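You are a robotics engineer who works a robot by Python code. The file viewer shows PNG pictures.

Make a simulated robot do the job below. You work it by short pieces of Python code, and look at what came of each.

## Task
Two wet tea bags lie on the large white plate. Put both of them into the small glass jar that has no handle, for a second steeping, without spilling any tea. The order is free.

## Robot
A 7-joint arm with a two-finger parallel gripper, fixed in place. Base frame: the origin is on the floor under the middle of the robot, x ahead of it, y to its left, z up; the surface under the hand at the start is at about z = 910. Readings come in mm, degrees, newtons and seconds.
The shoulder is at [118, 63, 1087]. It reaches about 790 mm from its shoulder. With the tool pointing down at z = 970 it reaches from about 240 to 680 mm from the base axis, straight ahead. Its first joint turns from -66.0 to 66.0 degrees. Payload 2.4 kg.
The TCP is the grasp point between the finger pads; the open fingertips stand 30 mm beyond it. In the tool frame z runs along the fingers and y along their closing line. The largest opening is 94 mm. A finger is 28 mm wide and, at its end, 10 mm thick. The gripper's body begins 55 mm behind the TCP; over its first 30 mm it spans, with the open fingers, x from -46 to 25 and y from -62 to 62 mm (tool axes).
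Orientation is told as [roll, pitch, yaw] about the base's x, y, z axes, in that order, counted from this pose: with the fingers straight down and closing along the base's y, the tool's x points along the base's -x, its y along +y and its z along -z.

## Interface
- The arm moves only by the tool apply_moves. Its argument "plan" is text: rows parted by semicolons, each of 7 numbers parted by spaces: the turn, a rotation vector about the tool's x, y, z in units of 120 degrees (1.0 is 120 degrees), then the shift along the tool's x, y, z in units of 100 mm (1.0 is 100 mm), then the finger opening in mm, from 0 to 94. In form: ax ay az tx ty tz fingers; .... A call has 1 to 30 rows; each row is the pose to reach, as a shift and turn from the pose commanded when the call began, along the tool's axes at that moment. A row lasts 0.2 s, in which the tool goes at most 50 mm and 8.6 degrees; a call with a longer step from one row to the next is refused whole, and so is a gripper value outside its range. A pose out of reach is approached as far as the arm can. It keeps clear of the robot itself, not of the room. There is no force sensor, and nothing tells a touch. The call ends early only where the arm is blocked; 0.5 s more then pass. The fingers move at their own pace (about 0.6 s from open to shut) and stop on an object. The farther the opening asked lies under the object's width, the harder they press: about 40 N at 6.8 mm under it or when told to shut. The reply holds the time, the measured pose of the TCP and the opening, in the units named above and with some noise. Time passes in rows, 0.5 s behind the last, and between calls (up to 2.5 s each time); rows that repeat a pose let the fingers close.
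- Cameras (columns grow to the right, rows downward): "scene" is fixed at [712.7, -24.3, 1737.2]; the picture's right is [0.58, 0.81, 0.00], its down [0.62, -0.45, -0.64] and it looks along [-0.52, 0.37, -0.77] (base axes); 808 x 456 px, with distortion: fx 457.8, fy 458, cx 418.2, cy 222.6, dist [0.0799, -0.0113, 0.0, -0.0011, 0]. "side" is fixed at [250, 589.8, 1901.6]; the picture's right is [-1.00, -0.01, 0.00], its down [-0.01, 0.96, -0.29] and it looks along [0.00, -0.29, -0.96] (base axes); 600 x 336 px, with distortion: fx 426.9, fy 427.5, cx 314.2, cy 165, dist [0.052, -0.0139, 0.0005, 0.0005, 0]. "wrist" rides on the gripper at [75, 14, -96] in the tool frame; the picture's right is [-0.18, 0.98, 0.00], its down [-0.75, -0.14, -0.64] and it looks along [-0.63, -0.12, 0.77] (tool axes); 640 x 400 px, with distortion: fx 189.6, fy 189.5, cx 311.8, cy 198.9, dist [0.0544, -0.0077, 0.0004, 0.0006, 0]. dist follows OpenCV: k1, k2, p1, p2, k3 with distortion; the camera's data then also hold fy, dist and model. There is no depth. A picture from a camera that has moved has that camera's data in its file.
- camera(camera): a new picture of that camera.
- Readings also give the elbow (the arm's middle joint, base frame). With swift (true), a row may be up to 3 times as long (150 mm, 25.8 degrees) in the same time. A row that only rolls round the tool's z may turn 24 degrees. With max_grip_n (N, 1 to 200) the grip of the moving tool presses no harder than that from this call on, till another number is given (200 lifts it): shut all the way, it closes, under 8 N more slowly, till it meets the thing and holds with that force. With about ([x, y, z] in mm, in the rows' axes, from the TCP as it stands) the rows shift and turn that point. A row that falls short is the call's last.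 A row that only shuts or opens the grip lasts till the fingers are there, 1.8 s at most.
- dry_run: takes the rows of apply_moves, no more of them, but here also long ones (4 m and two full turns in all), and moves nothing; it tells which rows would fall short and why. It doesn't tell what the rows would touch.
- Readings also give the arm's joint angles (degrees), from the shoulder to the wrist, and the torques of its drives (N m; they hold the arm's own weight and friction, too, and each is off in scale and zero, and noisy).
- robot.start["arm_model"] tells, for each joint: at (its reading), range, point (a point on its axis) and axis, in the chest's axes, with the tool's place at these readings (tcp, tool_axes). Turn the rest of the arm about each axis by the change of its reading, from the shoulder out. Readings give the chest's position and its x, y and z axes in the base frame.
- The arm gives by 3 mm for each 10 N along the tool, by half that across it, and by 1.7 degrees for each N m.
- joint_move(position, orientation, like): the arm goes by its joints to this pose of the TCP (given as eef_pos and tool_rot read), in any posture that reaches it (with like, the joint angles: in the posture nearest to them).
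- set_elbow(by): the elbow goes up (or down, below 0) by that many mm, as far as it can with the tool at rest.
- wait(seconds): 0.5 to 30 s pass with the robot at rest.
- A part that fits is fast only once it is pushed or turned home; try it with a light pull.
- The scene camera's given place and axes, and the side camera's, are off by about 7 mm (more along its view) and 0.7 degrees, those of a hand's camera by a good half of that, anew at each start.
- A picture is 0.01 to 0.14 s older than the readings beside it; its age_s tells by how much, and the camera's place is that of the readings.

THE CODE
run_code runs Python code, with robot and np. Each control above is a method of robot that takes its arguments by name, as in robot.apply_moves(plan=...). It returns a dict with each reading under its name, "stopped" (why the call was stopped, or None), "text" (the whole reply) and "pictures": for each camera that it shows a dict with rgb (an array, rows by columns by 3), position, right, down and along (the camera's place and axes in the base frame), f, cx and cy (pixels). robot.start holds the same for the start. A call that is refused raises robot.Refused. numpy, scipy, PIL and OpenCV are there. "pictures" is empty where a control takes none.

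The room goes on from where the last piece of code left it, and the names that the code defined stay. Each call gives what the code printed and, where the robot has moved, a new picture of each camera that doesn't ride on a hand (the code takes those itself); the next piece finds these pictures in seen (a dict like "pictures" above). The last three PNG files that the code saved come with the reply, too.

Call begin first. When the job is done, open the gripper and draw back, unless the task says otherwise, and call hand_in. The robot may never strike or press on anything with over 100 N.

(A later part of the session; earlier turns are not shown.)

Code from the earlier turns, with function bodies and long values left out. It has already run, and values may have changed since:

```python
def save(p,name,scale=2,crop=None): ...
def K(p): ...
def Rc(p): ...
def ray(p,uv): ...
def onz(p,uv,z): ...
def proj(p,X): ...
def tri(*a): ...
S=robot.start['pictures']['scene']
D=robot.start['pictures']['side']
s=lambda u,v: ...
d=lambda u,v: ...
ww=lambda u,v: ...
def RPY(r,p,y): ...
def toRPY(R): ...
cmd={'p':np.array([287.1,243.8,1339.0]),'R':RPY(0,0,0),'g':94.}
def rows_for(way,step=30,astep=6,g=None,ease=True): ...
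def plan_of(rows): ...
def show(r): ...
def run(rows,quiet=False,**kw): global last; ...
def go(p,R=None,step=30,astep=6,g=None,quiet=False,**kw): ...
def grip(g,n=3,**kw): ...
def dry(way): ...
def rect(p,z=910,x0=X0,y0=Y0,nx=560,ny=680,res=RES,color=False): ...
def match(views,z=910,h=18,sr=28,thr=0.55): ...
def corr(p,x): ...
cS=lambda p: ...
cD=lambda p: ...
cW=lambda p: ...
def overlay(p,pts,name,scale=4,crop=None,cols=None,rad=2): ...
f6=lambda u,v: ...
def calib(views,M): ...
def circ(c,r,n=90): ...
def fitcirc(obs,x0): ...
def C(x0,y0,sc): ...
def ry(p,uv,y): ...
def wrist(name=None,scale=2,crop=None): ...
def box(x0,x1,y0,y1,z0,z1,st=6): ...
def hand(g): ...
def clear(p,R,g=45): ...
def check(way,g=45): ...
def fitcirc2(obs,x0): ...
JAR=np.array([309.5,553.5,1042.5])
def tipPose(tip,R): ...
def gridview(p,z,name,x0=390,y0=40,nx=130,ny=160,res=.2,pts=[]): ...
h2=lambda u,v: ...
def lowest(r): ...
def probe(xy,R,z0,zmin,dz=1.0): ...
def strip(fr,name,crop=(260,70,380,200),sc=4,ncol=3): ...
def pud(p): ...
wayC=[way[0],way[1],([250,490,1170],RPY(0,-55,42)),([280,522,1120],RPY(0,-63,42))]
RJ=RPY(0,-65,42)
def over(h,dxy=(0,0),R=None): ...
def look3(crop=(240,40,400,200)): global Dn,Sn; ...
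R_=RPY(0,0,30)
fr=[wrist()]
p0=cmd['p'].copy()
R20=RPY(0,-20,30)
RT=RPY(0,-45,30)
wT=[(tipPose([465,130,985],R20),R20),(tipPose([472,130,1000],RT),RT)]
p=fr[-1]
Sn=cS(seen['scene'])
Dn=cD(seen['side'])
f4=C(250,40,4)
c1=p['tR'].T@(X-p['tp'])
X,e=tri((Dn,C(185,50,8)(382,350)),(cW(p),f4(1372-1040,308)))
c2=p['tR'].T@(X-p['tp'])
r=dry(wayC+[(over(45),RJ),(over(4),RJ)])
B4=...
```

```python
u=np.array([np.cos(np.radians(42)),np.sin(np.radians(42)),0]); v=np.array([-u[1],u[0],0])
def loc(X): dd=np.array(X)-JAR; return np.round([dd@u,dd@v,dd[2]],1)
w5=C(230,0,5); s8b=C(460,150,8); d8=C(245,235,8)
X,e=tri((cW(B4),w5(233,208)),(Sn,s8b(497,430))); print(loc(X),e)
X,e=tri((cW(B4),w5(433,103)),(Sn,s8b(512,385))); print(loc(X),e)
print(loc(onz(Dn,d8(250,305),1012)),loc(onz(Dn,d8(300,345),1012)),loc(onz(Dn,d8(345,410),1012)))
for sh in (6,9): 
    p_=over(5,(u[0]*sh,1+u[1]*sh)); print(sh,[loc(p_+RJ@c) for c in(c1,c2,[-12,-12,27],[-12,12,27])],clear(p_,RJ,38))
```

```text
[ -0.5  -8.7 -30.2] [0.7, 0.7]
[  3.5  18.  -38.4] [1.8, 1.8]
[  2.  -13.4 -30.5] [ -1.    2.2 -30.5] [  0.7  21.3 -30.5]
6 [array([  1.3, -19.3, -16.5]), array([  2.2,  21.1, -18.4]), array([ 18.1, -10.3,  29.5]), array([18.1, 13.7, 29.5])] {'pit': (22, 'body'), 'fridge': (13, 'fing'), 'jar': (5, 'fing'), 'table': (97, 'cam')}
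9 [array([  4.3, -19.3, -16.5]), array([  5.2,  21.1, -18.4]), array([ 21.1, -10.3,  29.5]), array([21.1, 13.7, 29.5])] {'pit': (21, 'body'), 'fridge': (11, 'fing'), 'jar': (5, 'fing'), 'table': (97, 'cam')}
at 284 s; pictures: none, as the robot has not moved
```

```python
RK=RPY(0,-76,42); LOW=(c1+c2)/2
def overK(h,al=-11,lat=0):   # h: height of the lowest finger corner over the rim
    p_=JAR+u*al+v*lat-RK@LOW; p_[2]=JAR[2]+h-(RK@np.array([14,0,30.]))[2]; return p_
print([loc(overK(6)+RK@c) for c in(c1,c2,[-12,-12,27],[-12,12,27])],clear(overK(6),RK,40))
check([(overK(42),RK),(overK(6),RK)],24)
r=dry([(overK(42),RK),(overK(6),RK)])
if 'every row' in r['text']:
    go(overK(42),RK,step=6,astep=2.5); go(overK(20),RK,step=6); go(overK(7),RK,step=4); show(robot.wait(seconds=1))
    B5=look3((230,0,400,220))
```

```text
[array([-11.6, -20.2, -16.3]), array([-10.4,  20.2, -18.1]), array([ -4. , -11.2,  32. ]), array([-4. , 12.8, 32. ])] {'pit': (43, 'fing'), 'fridge': (28, 'fing'), 'jar': (6, 'fing'), 'table': (72, 'cam')}
{'pit': (36, 'body', [294.0, 542.0, 1111.0]), 'fridge': (24, 'fing', [294.0, 542.0, 1111.0]), 'jar': (6, 'fing', [284.0, 532.0, 1069.0]), 'table': (72, 'cam', [284.0, 532.0, 1069.0])}
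every row is in reach
t 285.7 pos [284.5, 532.2, 1105.3] rot [-0.2, -76.0, 42.3] w 23.9 stopped None | cmd [ 284.4  532.  1105.3] [ -0. -76.  42.] 
   q [15.2, -103.7, 43.6, 88.2, -110.7, 48.6, 134.0] tau [0.11, -0.27, -12.72, -3.19, -0.72, 0.84, 0.0] elbow [136.4, 185.4, 1314.1]
t 287.0 pos [284.1, 531.6, 1083.4] rot [-0.2, -76.0, 42.5] w 23.9 stopped None | cmd [ 284.4  532.  1083.3] [ -0. -76.  42.] 
   q [15.8, -104.1, 46.5, 88.1, -113.1, 49.6, 137.5] tau [0.21, -0.52, -13.17, -3.0, -0.67, 0.88, 0.0] elbow [133.2, 194.0, 1302.2]
t 288.5 pos [283.7, 530.3, 1071.2] rot [-0.2, -75.9, 42.5] w 23.9 stopped None | cmd [ 284.4  532.  1070.3] [ -0. -76.  42.] 
   q [16.1, -104.4, 48.3, 88.0, -114.3, 50.3, 139.4] tau [-0.13, 0.28, -13.13, -3.36, -0.55, 0.77, -0.14] elbow [134.3, 197.7, 1296.2]
t 289.5 pos [283.9, 530.6, 1071.6] rot [-0.3, -75.9, 42.3] w 23.9 stopped None | cmd [ 284.4  532.  1070.3] [ -0. -76.  42.] 
   q [16.0, -104.3, 48.2, 87.9, -114.3, 50.2, 139.3] tau [0.06, -0.19, -13.06, -3.01, -0.61, 0.86, -0.04] elbow [134.3, 197.7, 1296.2]
at 289 s; pictures: scene, side, w.png, d.png, s.png
```

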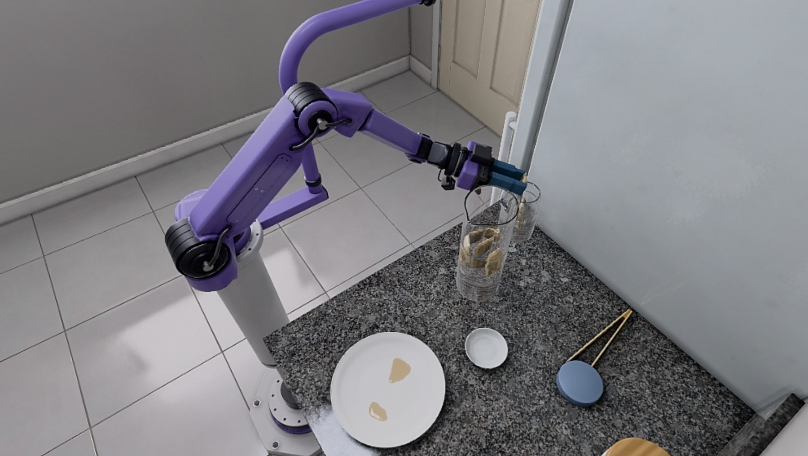

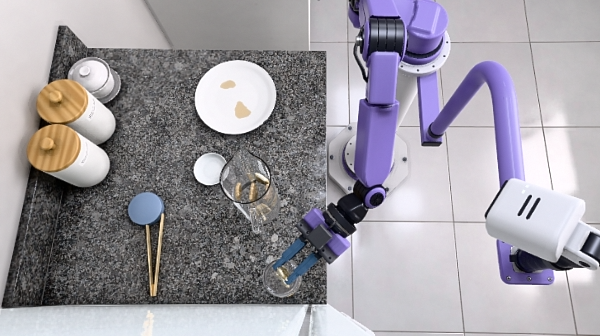

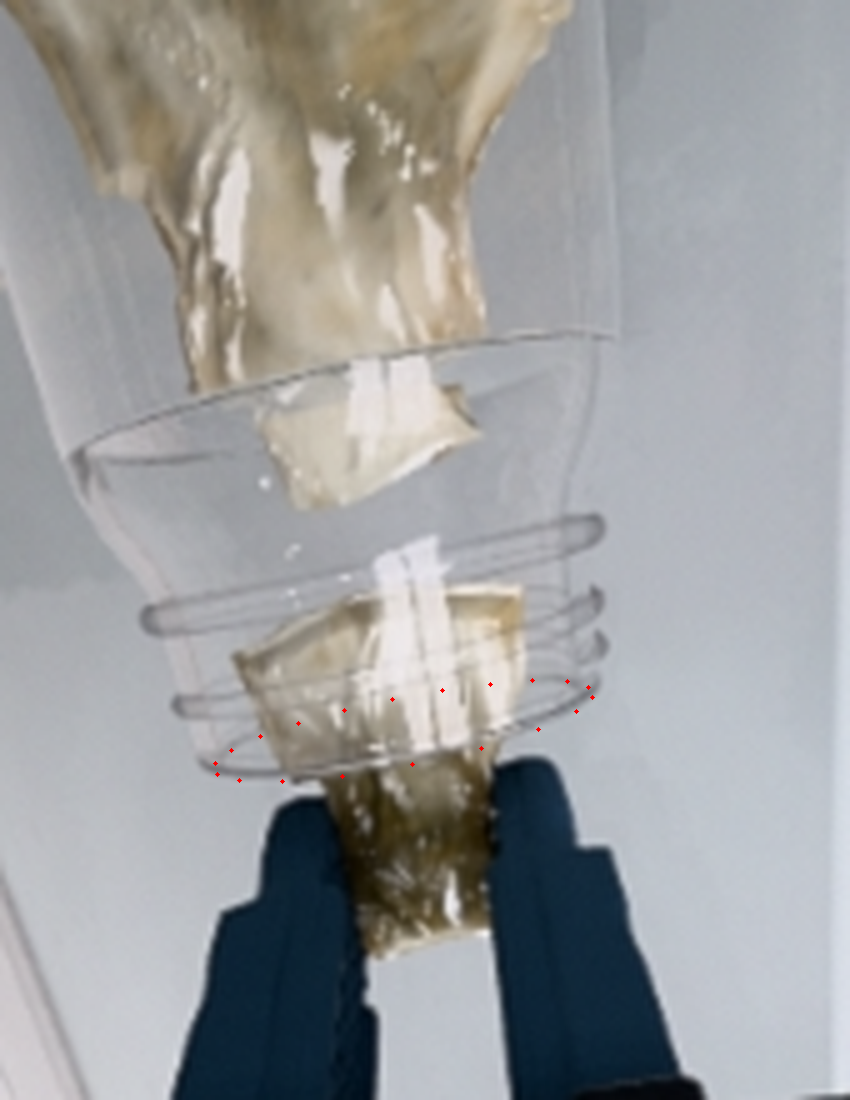

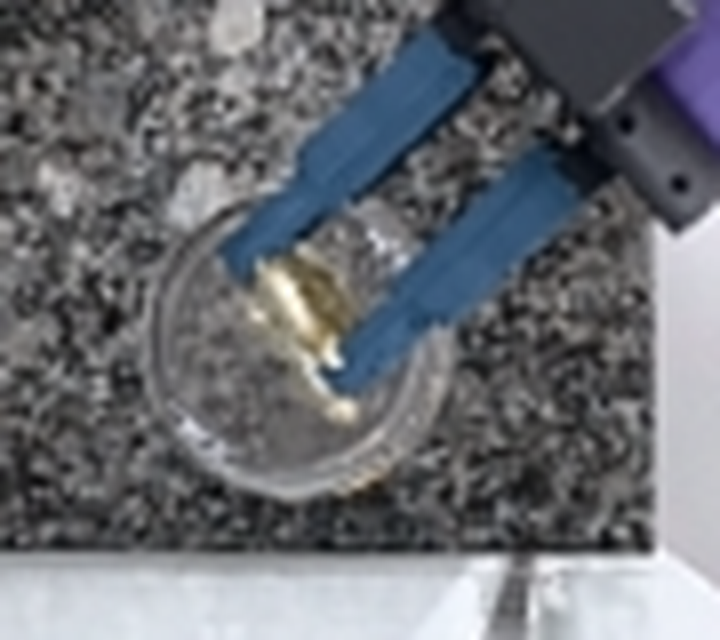

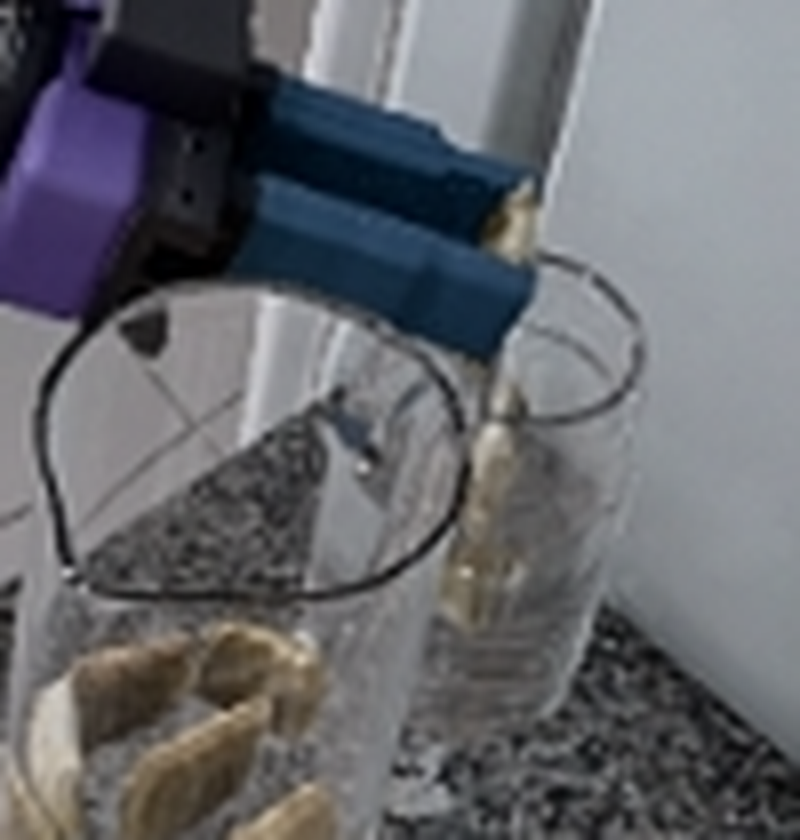

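```python
go(overK(5,-10.5,1),RK,step=2)
fr=[]
for g in (29,35,42):
    grip(g,n=2,quiet=True); fr.append(wrist())
show(robot.wait(seconds=2)); fr.append(wrist())
B6=look3((230,0,400,200)); strip(fr,'w.png',(220,0,400,200),2,4)
```

```text
t 290.1 pos [283.9, 533.5, 1069.2] rot [-0.3, -75.9, 42.3] w 23.9 stopped None | cmd [ 284.1  533.1 1068.3] [ -0. -76.  42.] 
   q [15.9, -104.2, 48.6, 87.7, -114.3, 50.3, 139.5] tau [0.39, -0.59, -12.95, -2.76, -0.69, 0.91, 0.02] elbow [135.8, 199.7, 1291.3]
t 294.9 pos [283.9, 533.4, 1069.1] rot [-0.3, -75.9, 42.3] w 41.9 stopped None | cmd [ 284.1  533.1 1068.3] [ -0. -76.  42.] 
   q [15.9, -104.2, 48.6, 87.7, -114.4, 50.3, 139.5] tau [0.05, -0.31, -13.02, -2.99, -0.58, 0.85, -0.06] elbow [135.8, 199.7, 1291.3]
at 295 s; pictures: scene, side, d.png, s.png, w.png
```

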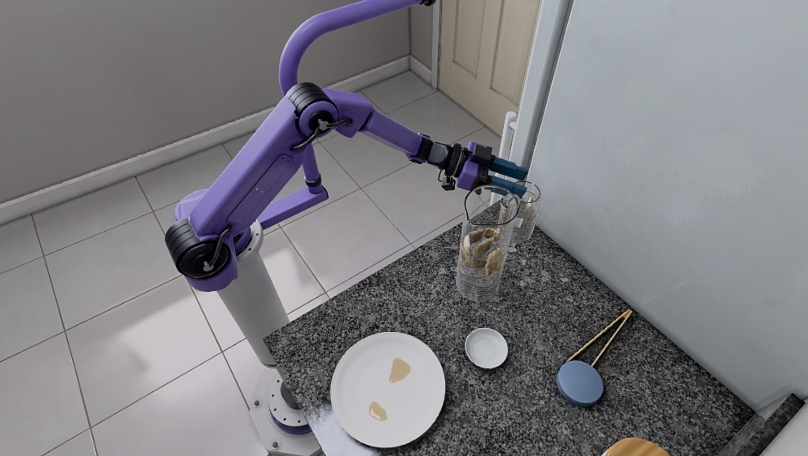

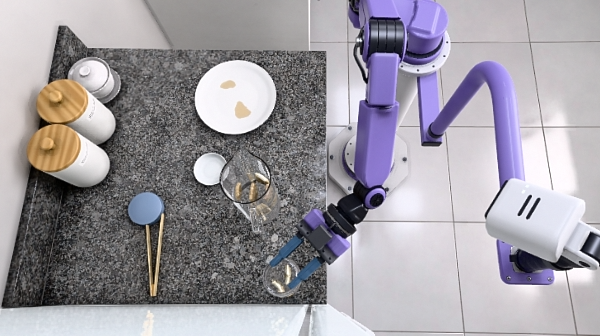

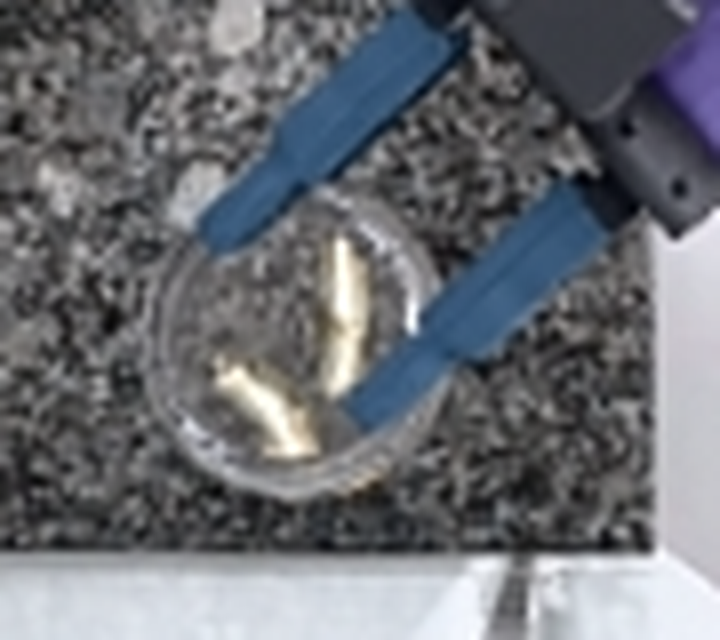

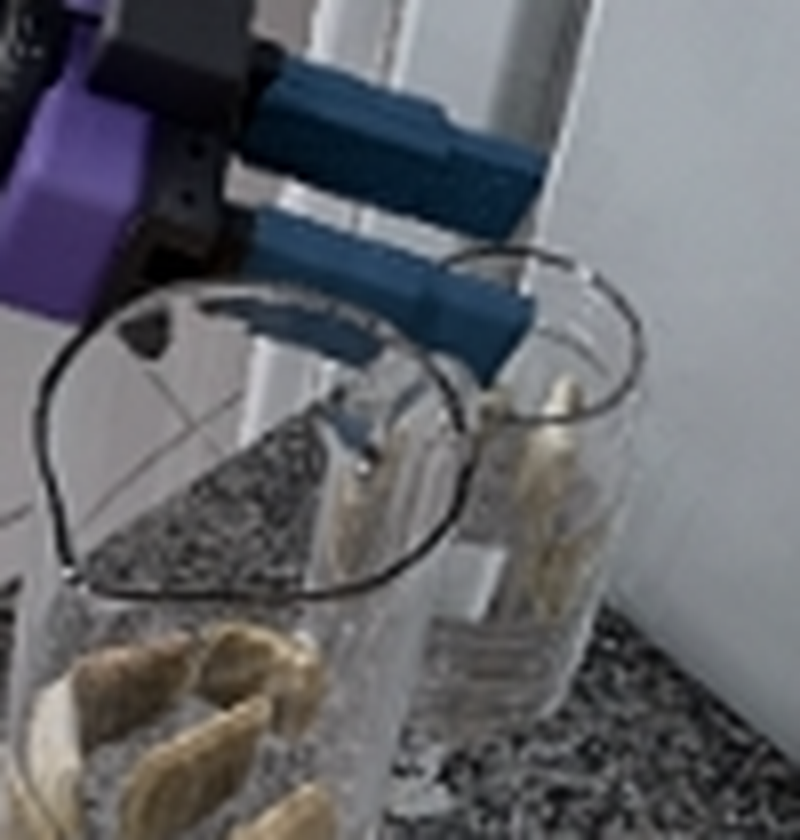

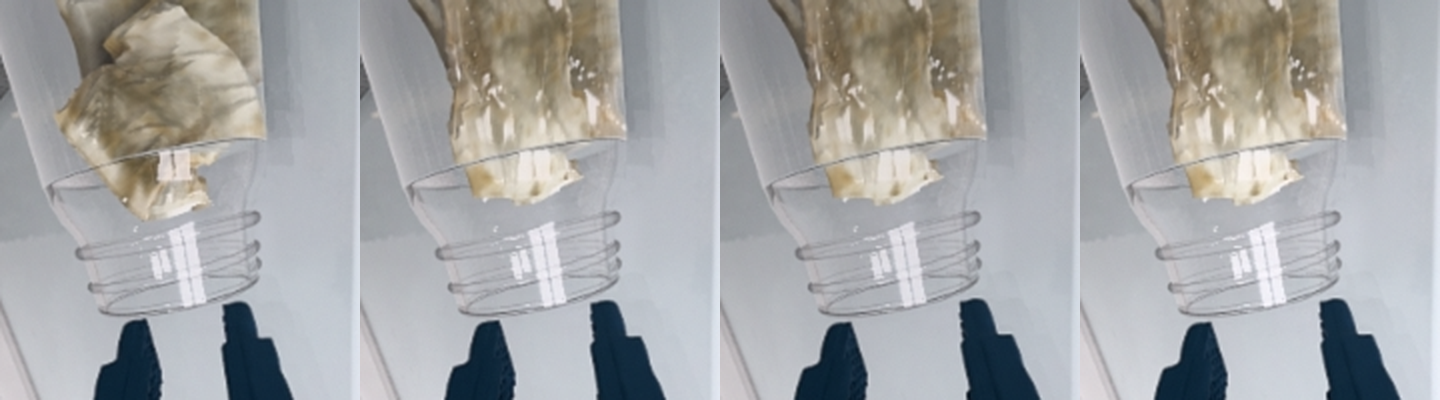

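```python
back=[(overK(45),RK),wayC[2],wayC[1],([287,244,1300],RPY(0,-5,10))]
check(back,42); r=dry(back)
if 'every row' in r['text']:
    go(*back[0],step=8,quiet=True); go(*back[1],step=15,quiet=True); F1=wrist()
    go(*back[2],step=25,quiet=True); go(*back[3],step=25,quiet=True); grip(94,n=3); show(robot.wait(seconds=3))
    F2=wrist('w.png',4,(220,0,560,230))
    Sn=robot.camera(camera='scene')['pictures']['scene']; Dn=robot.camera(camera='side')['pictures']['side']
    strip([S,Sn],'s.png',(290,160,660,456),2,2); strip([D,Dn],'d.png',(115,45,335,310),4,2)
```

```text
{'pit': (42, 'fing', [284.0, 533.0, 1088.0]), 'fridge': (26, 'fing', [284.0, 533.0, 1073.0]), 'jar': (9, 'fing', [284.0, 533.0, 1073.0]), 'table': (75, 'cam', [284.0, 533.0, 1073.0])}
every row is in reach
t 304.9 pos [287.2, 244.1, 1300.2] rot [0.2, -4.9, 10.1] w 94.1 stopped None | cmd [ 287.  244. 1300.] [ 0. -5. 10.] 
   q [8.8, -70.9, 2.7, 74.0, -3.8, 100.1, 51.3] tau [0.06, -0.14, -6.48, -3.0, -0.04, -0.06, -0.06] elbow [148.3, 12.9, 1411.3]
t 307.9 pos [287.2, 244.1, 1300.2] rot [0.2, -4.9, 10.1] w 94.1 stopped None | cmd [ 287.  244. 1300.] [ 0. -5. 10.] 
   q [8.8, -70.9, 2.7, 74.0, -3.8, 100.1, 51.3] tau [0.03, -0.3, -6.37, -3.04, -0.03, -0.04, -0.08] elbow [148.3, 12.9, 1411.3]
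at 308 s; pictures: scene, side, w.png, s.png, d.png
```

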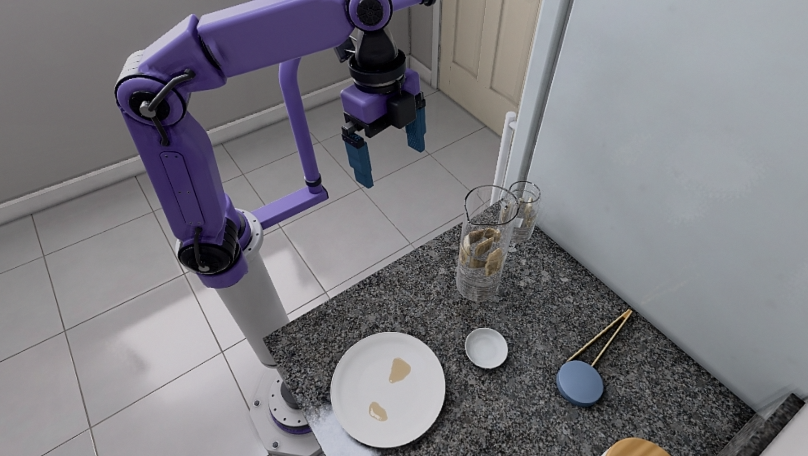

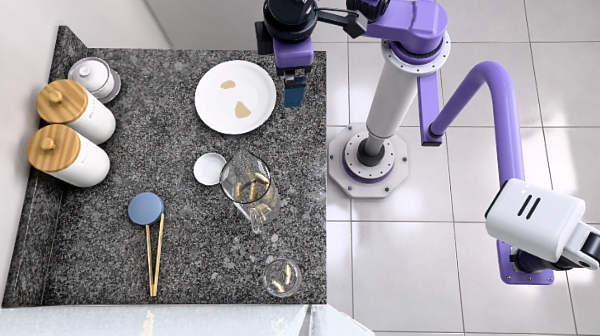

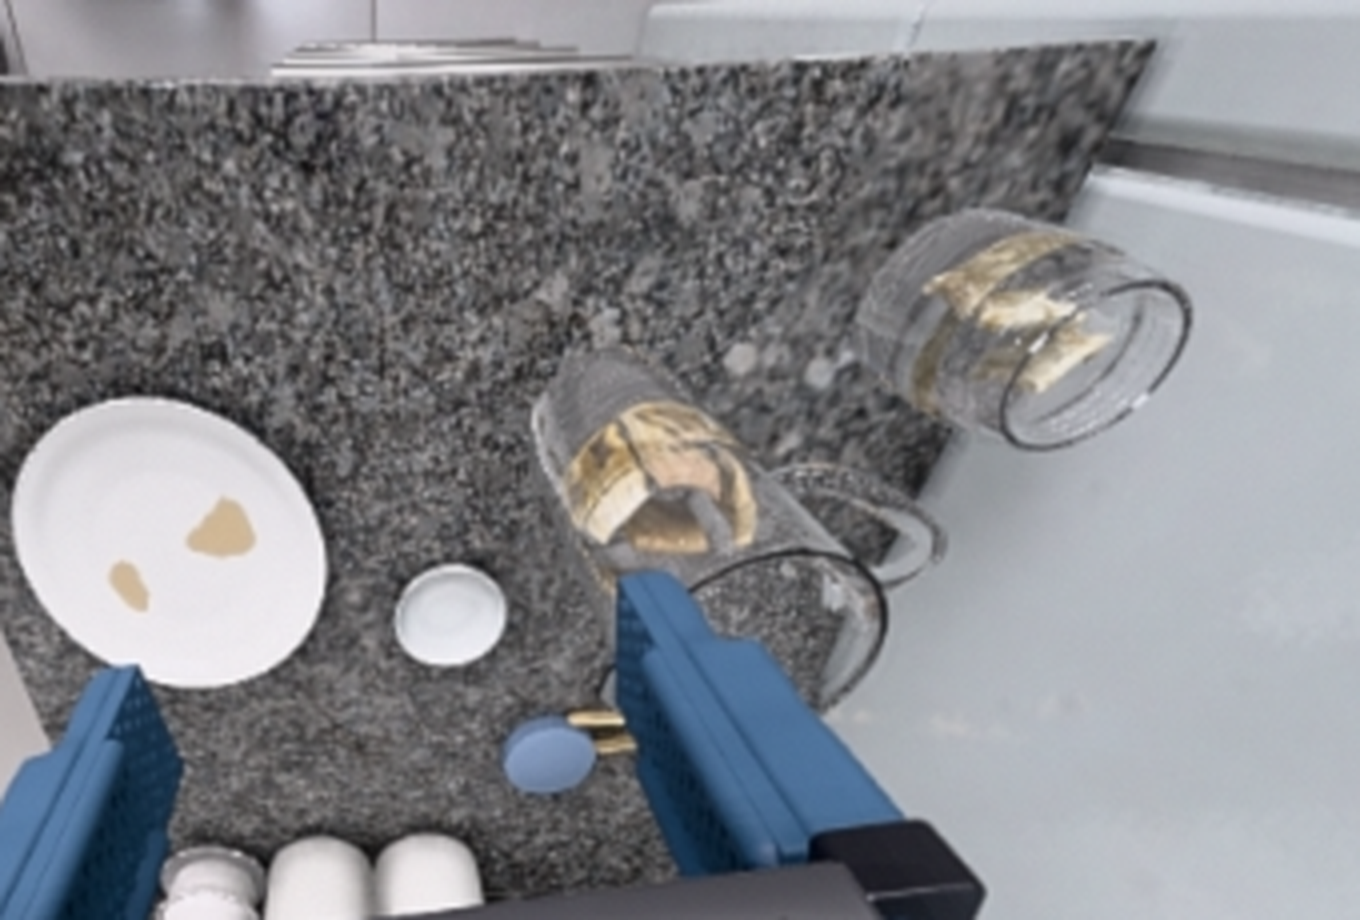

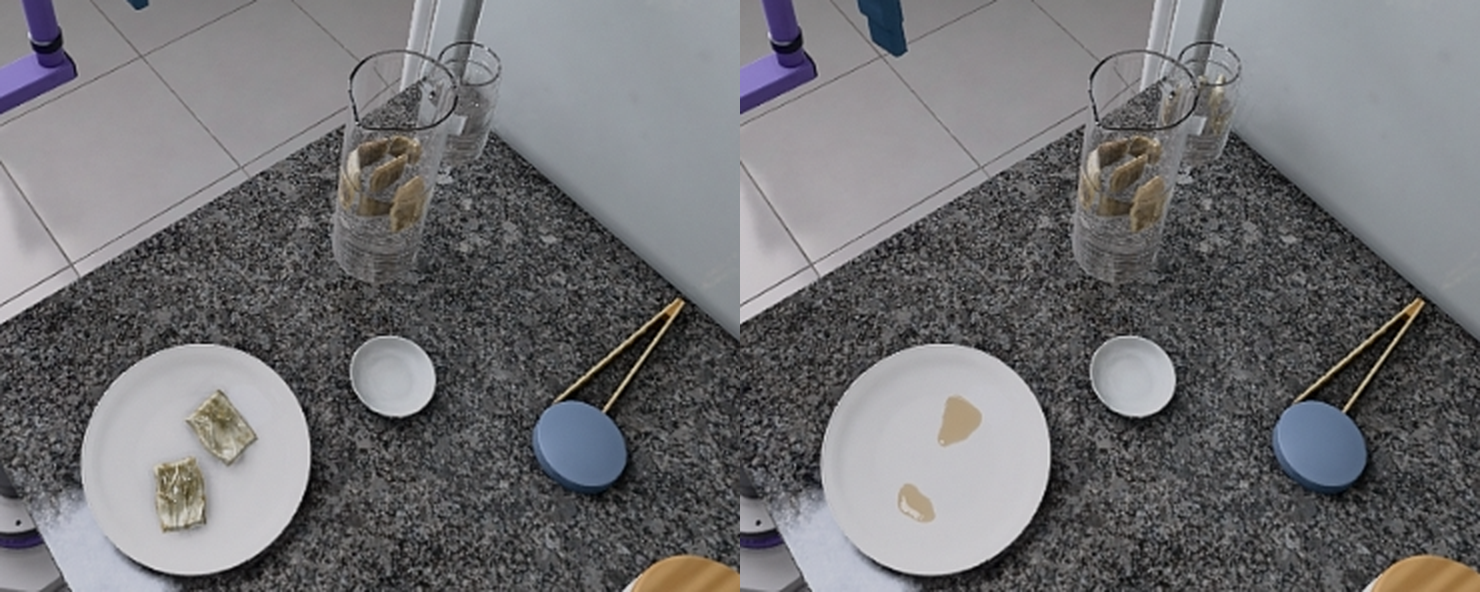

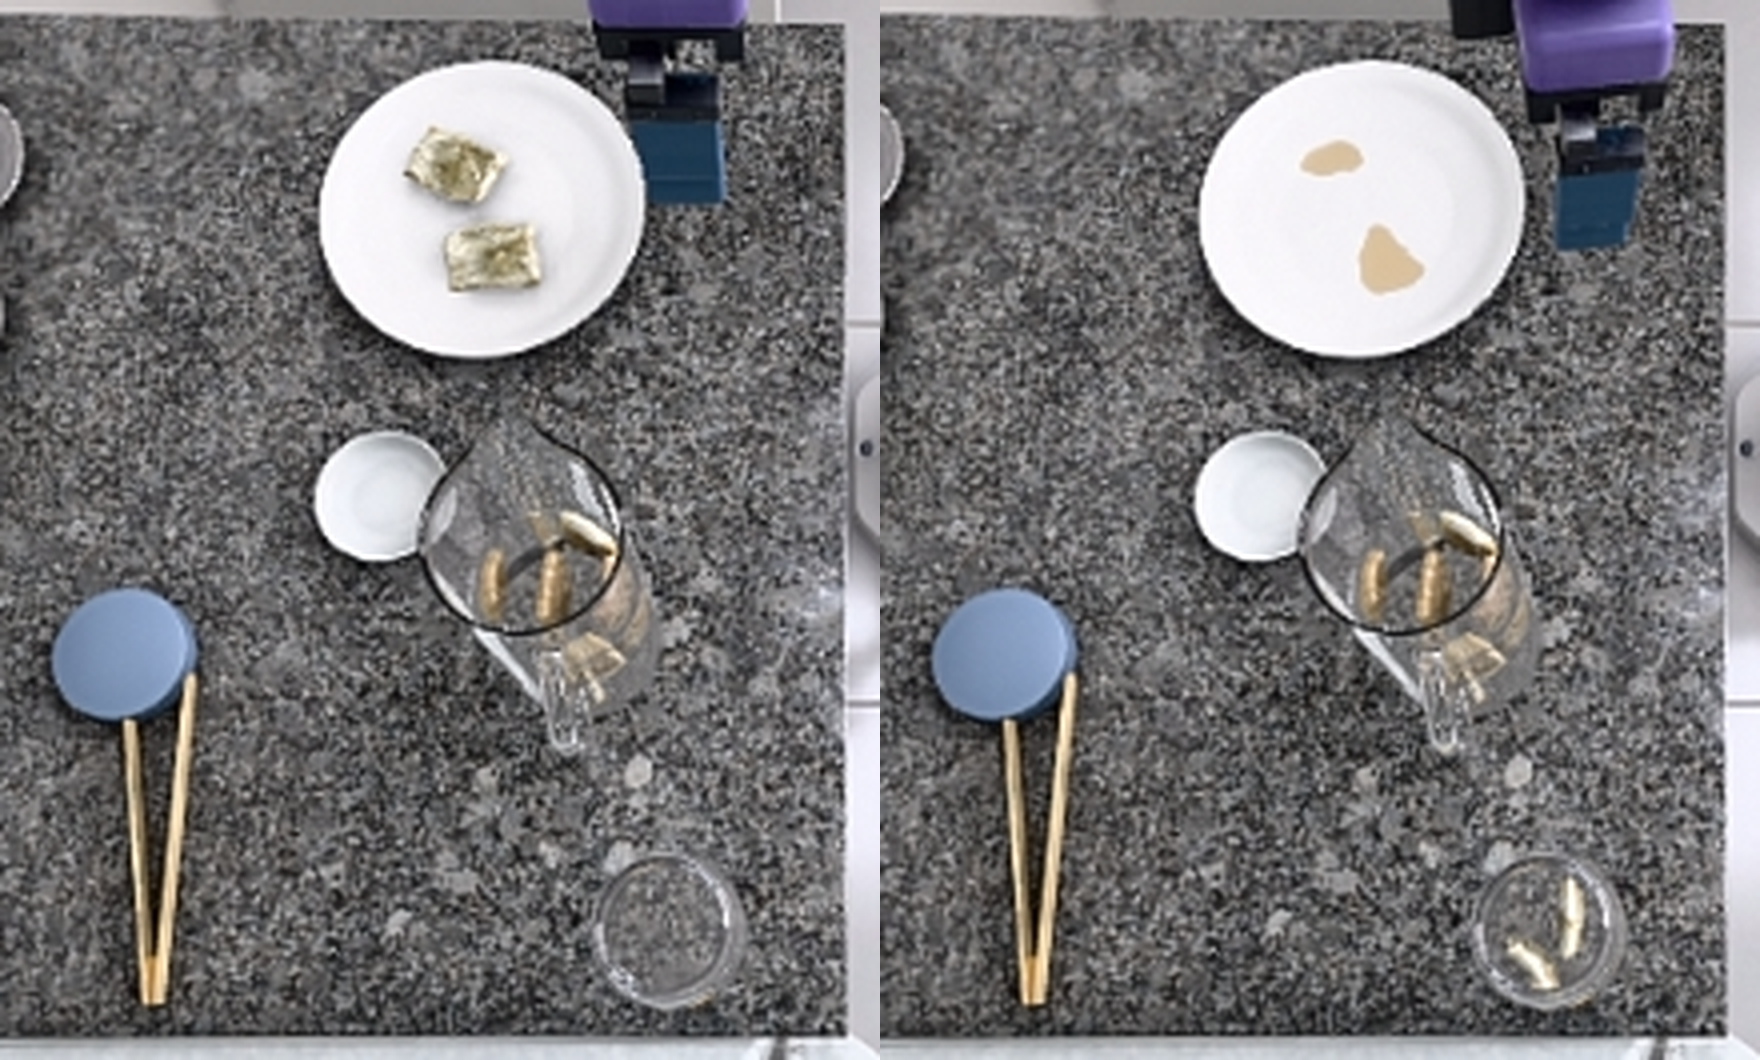

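Request:
hand_in()

```text
Handed in.
```

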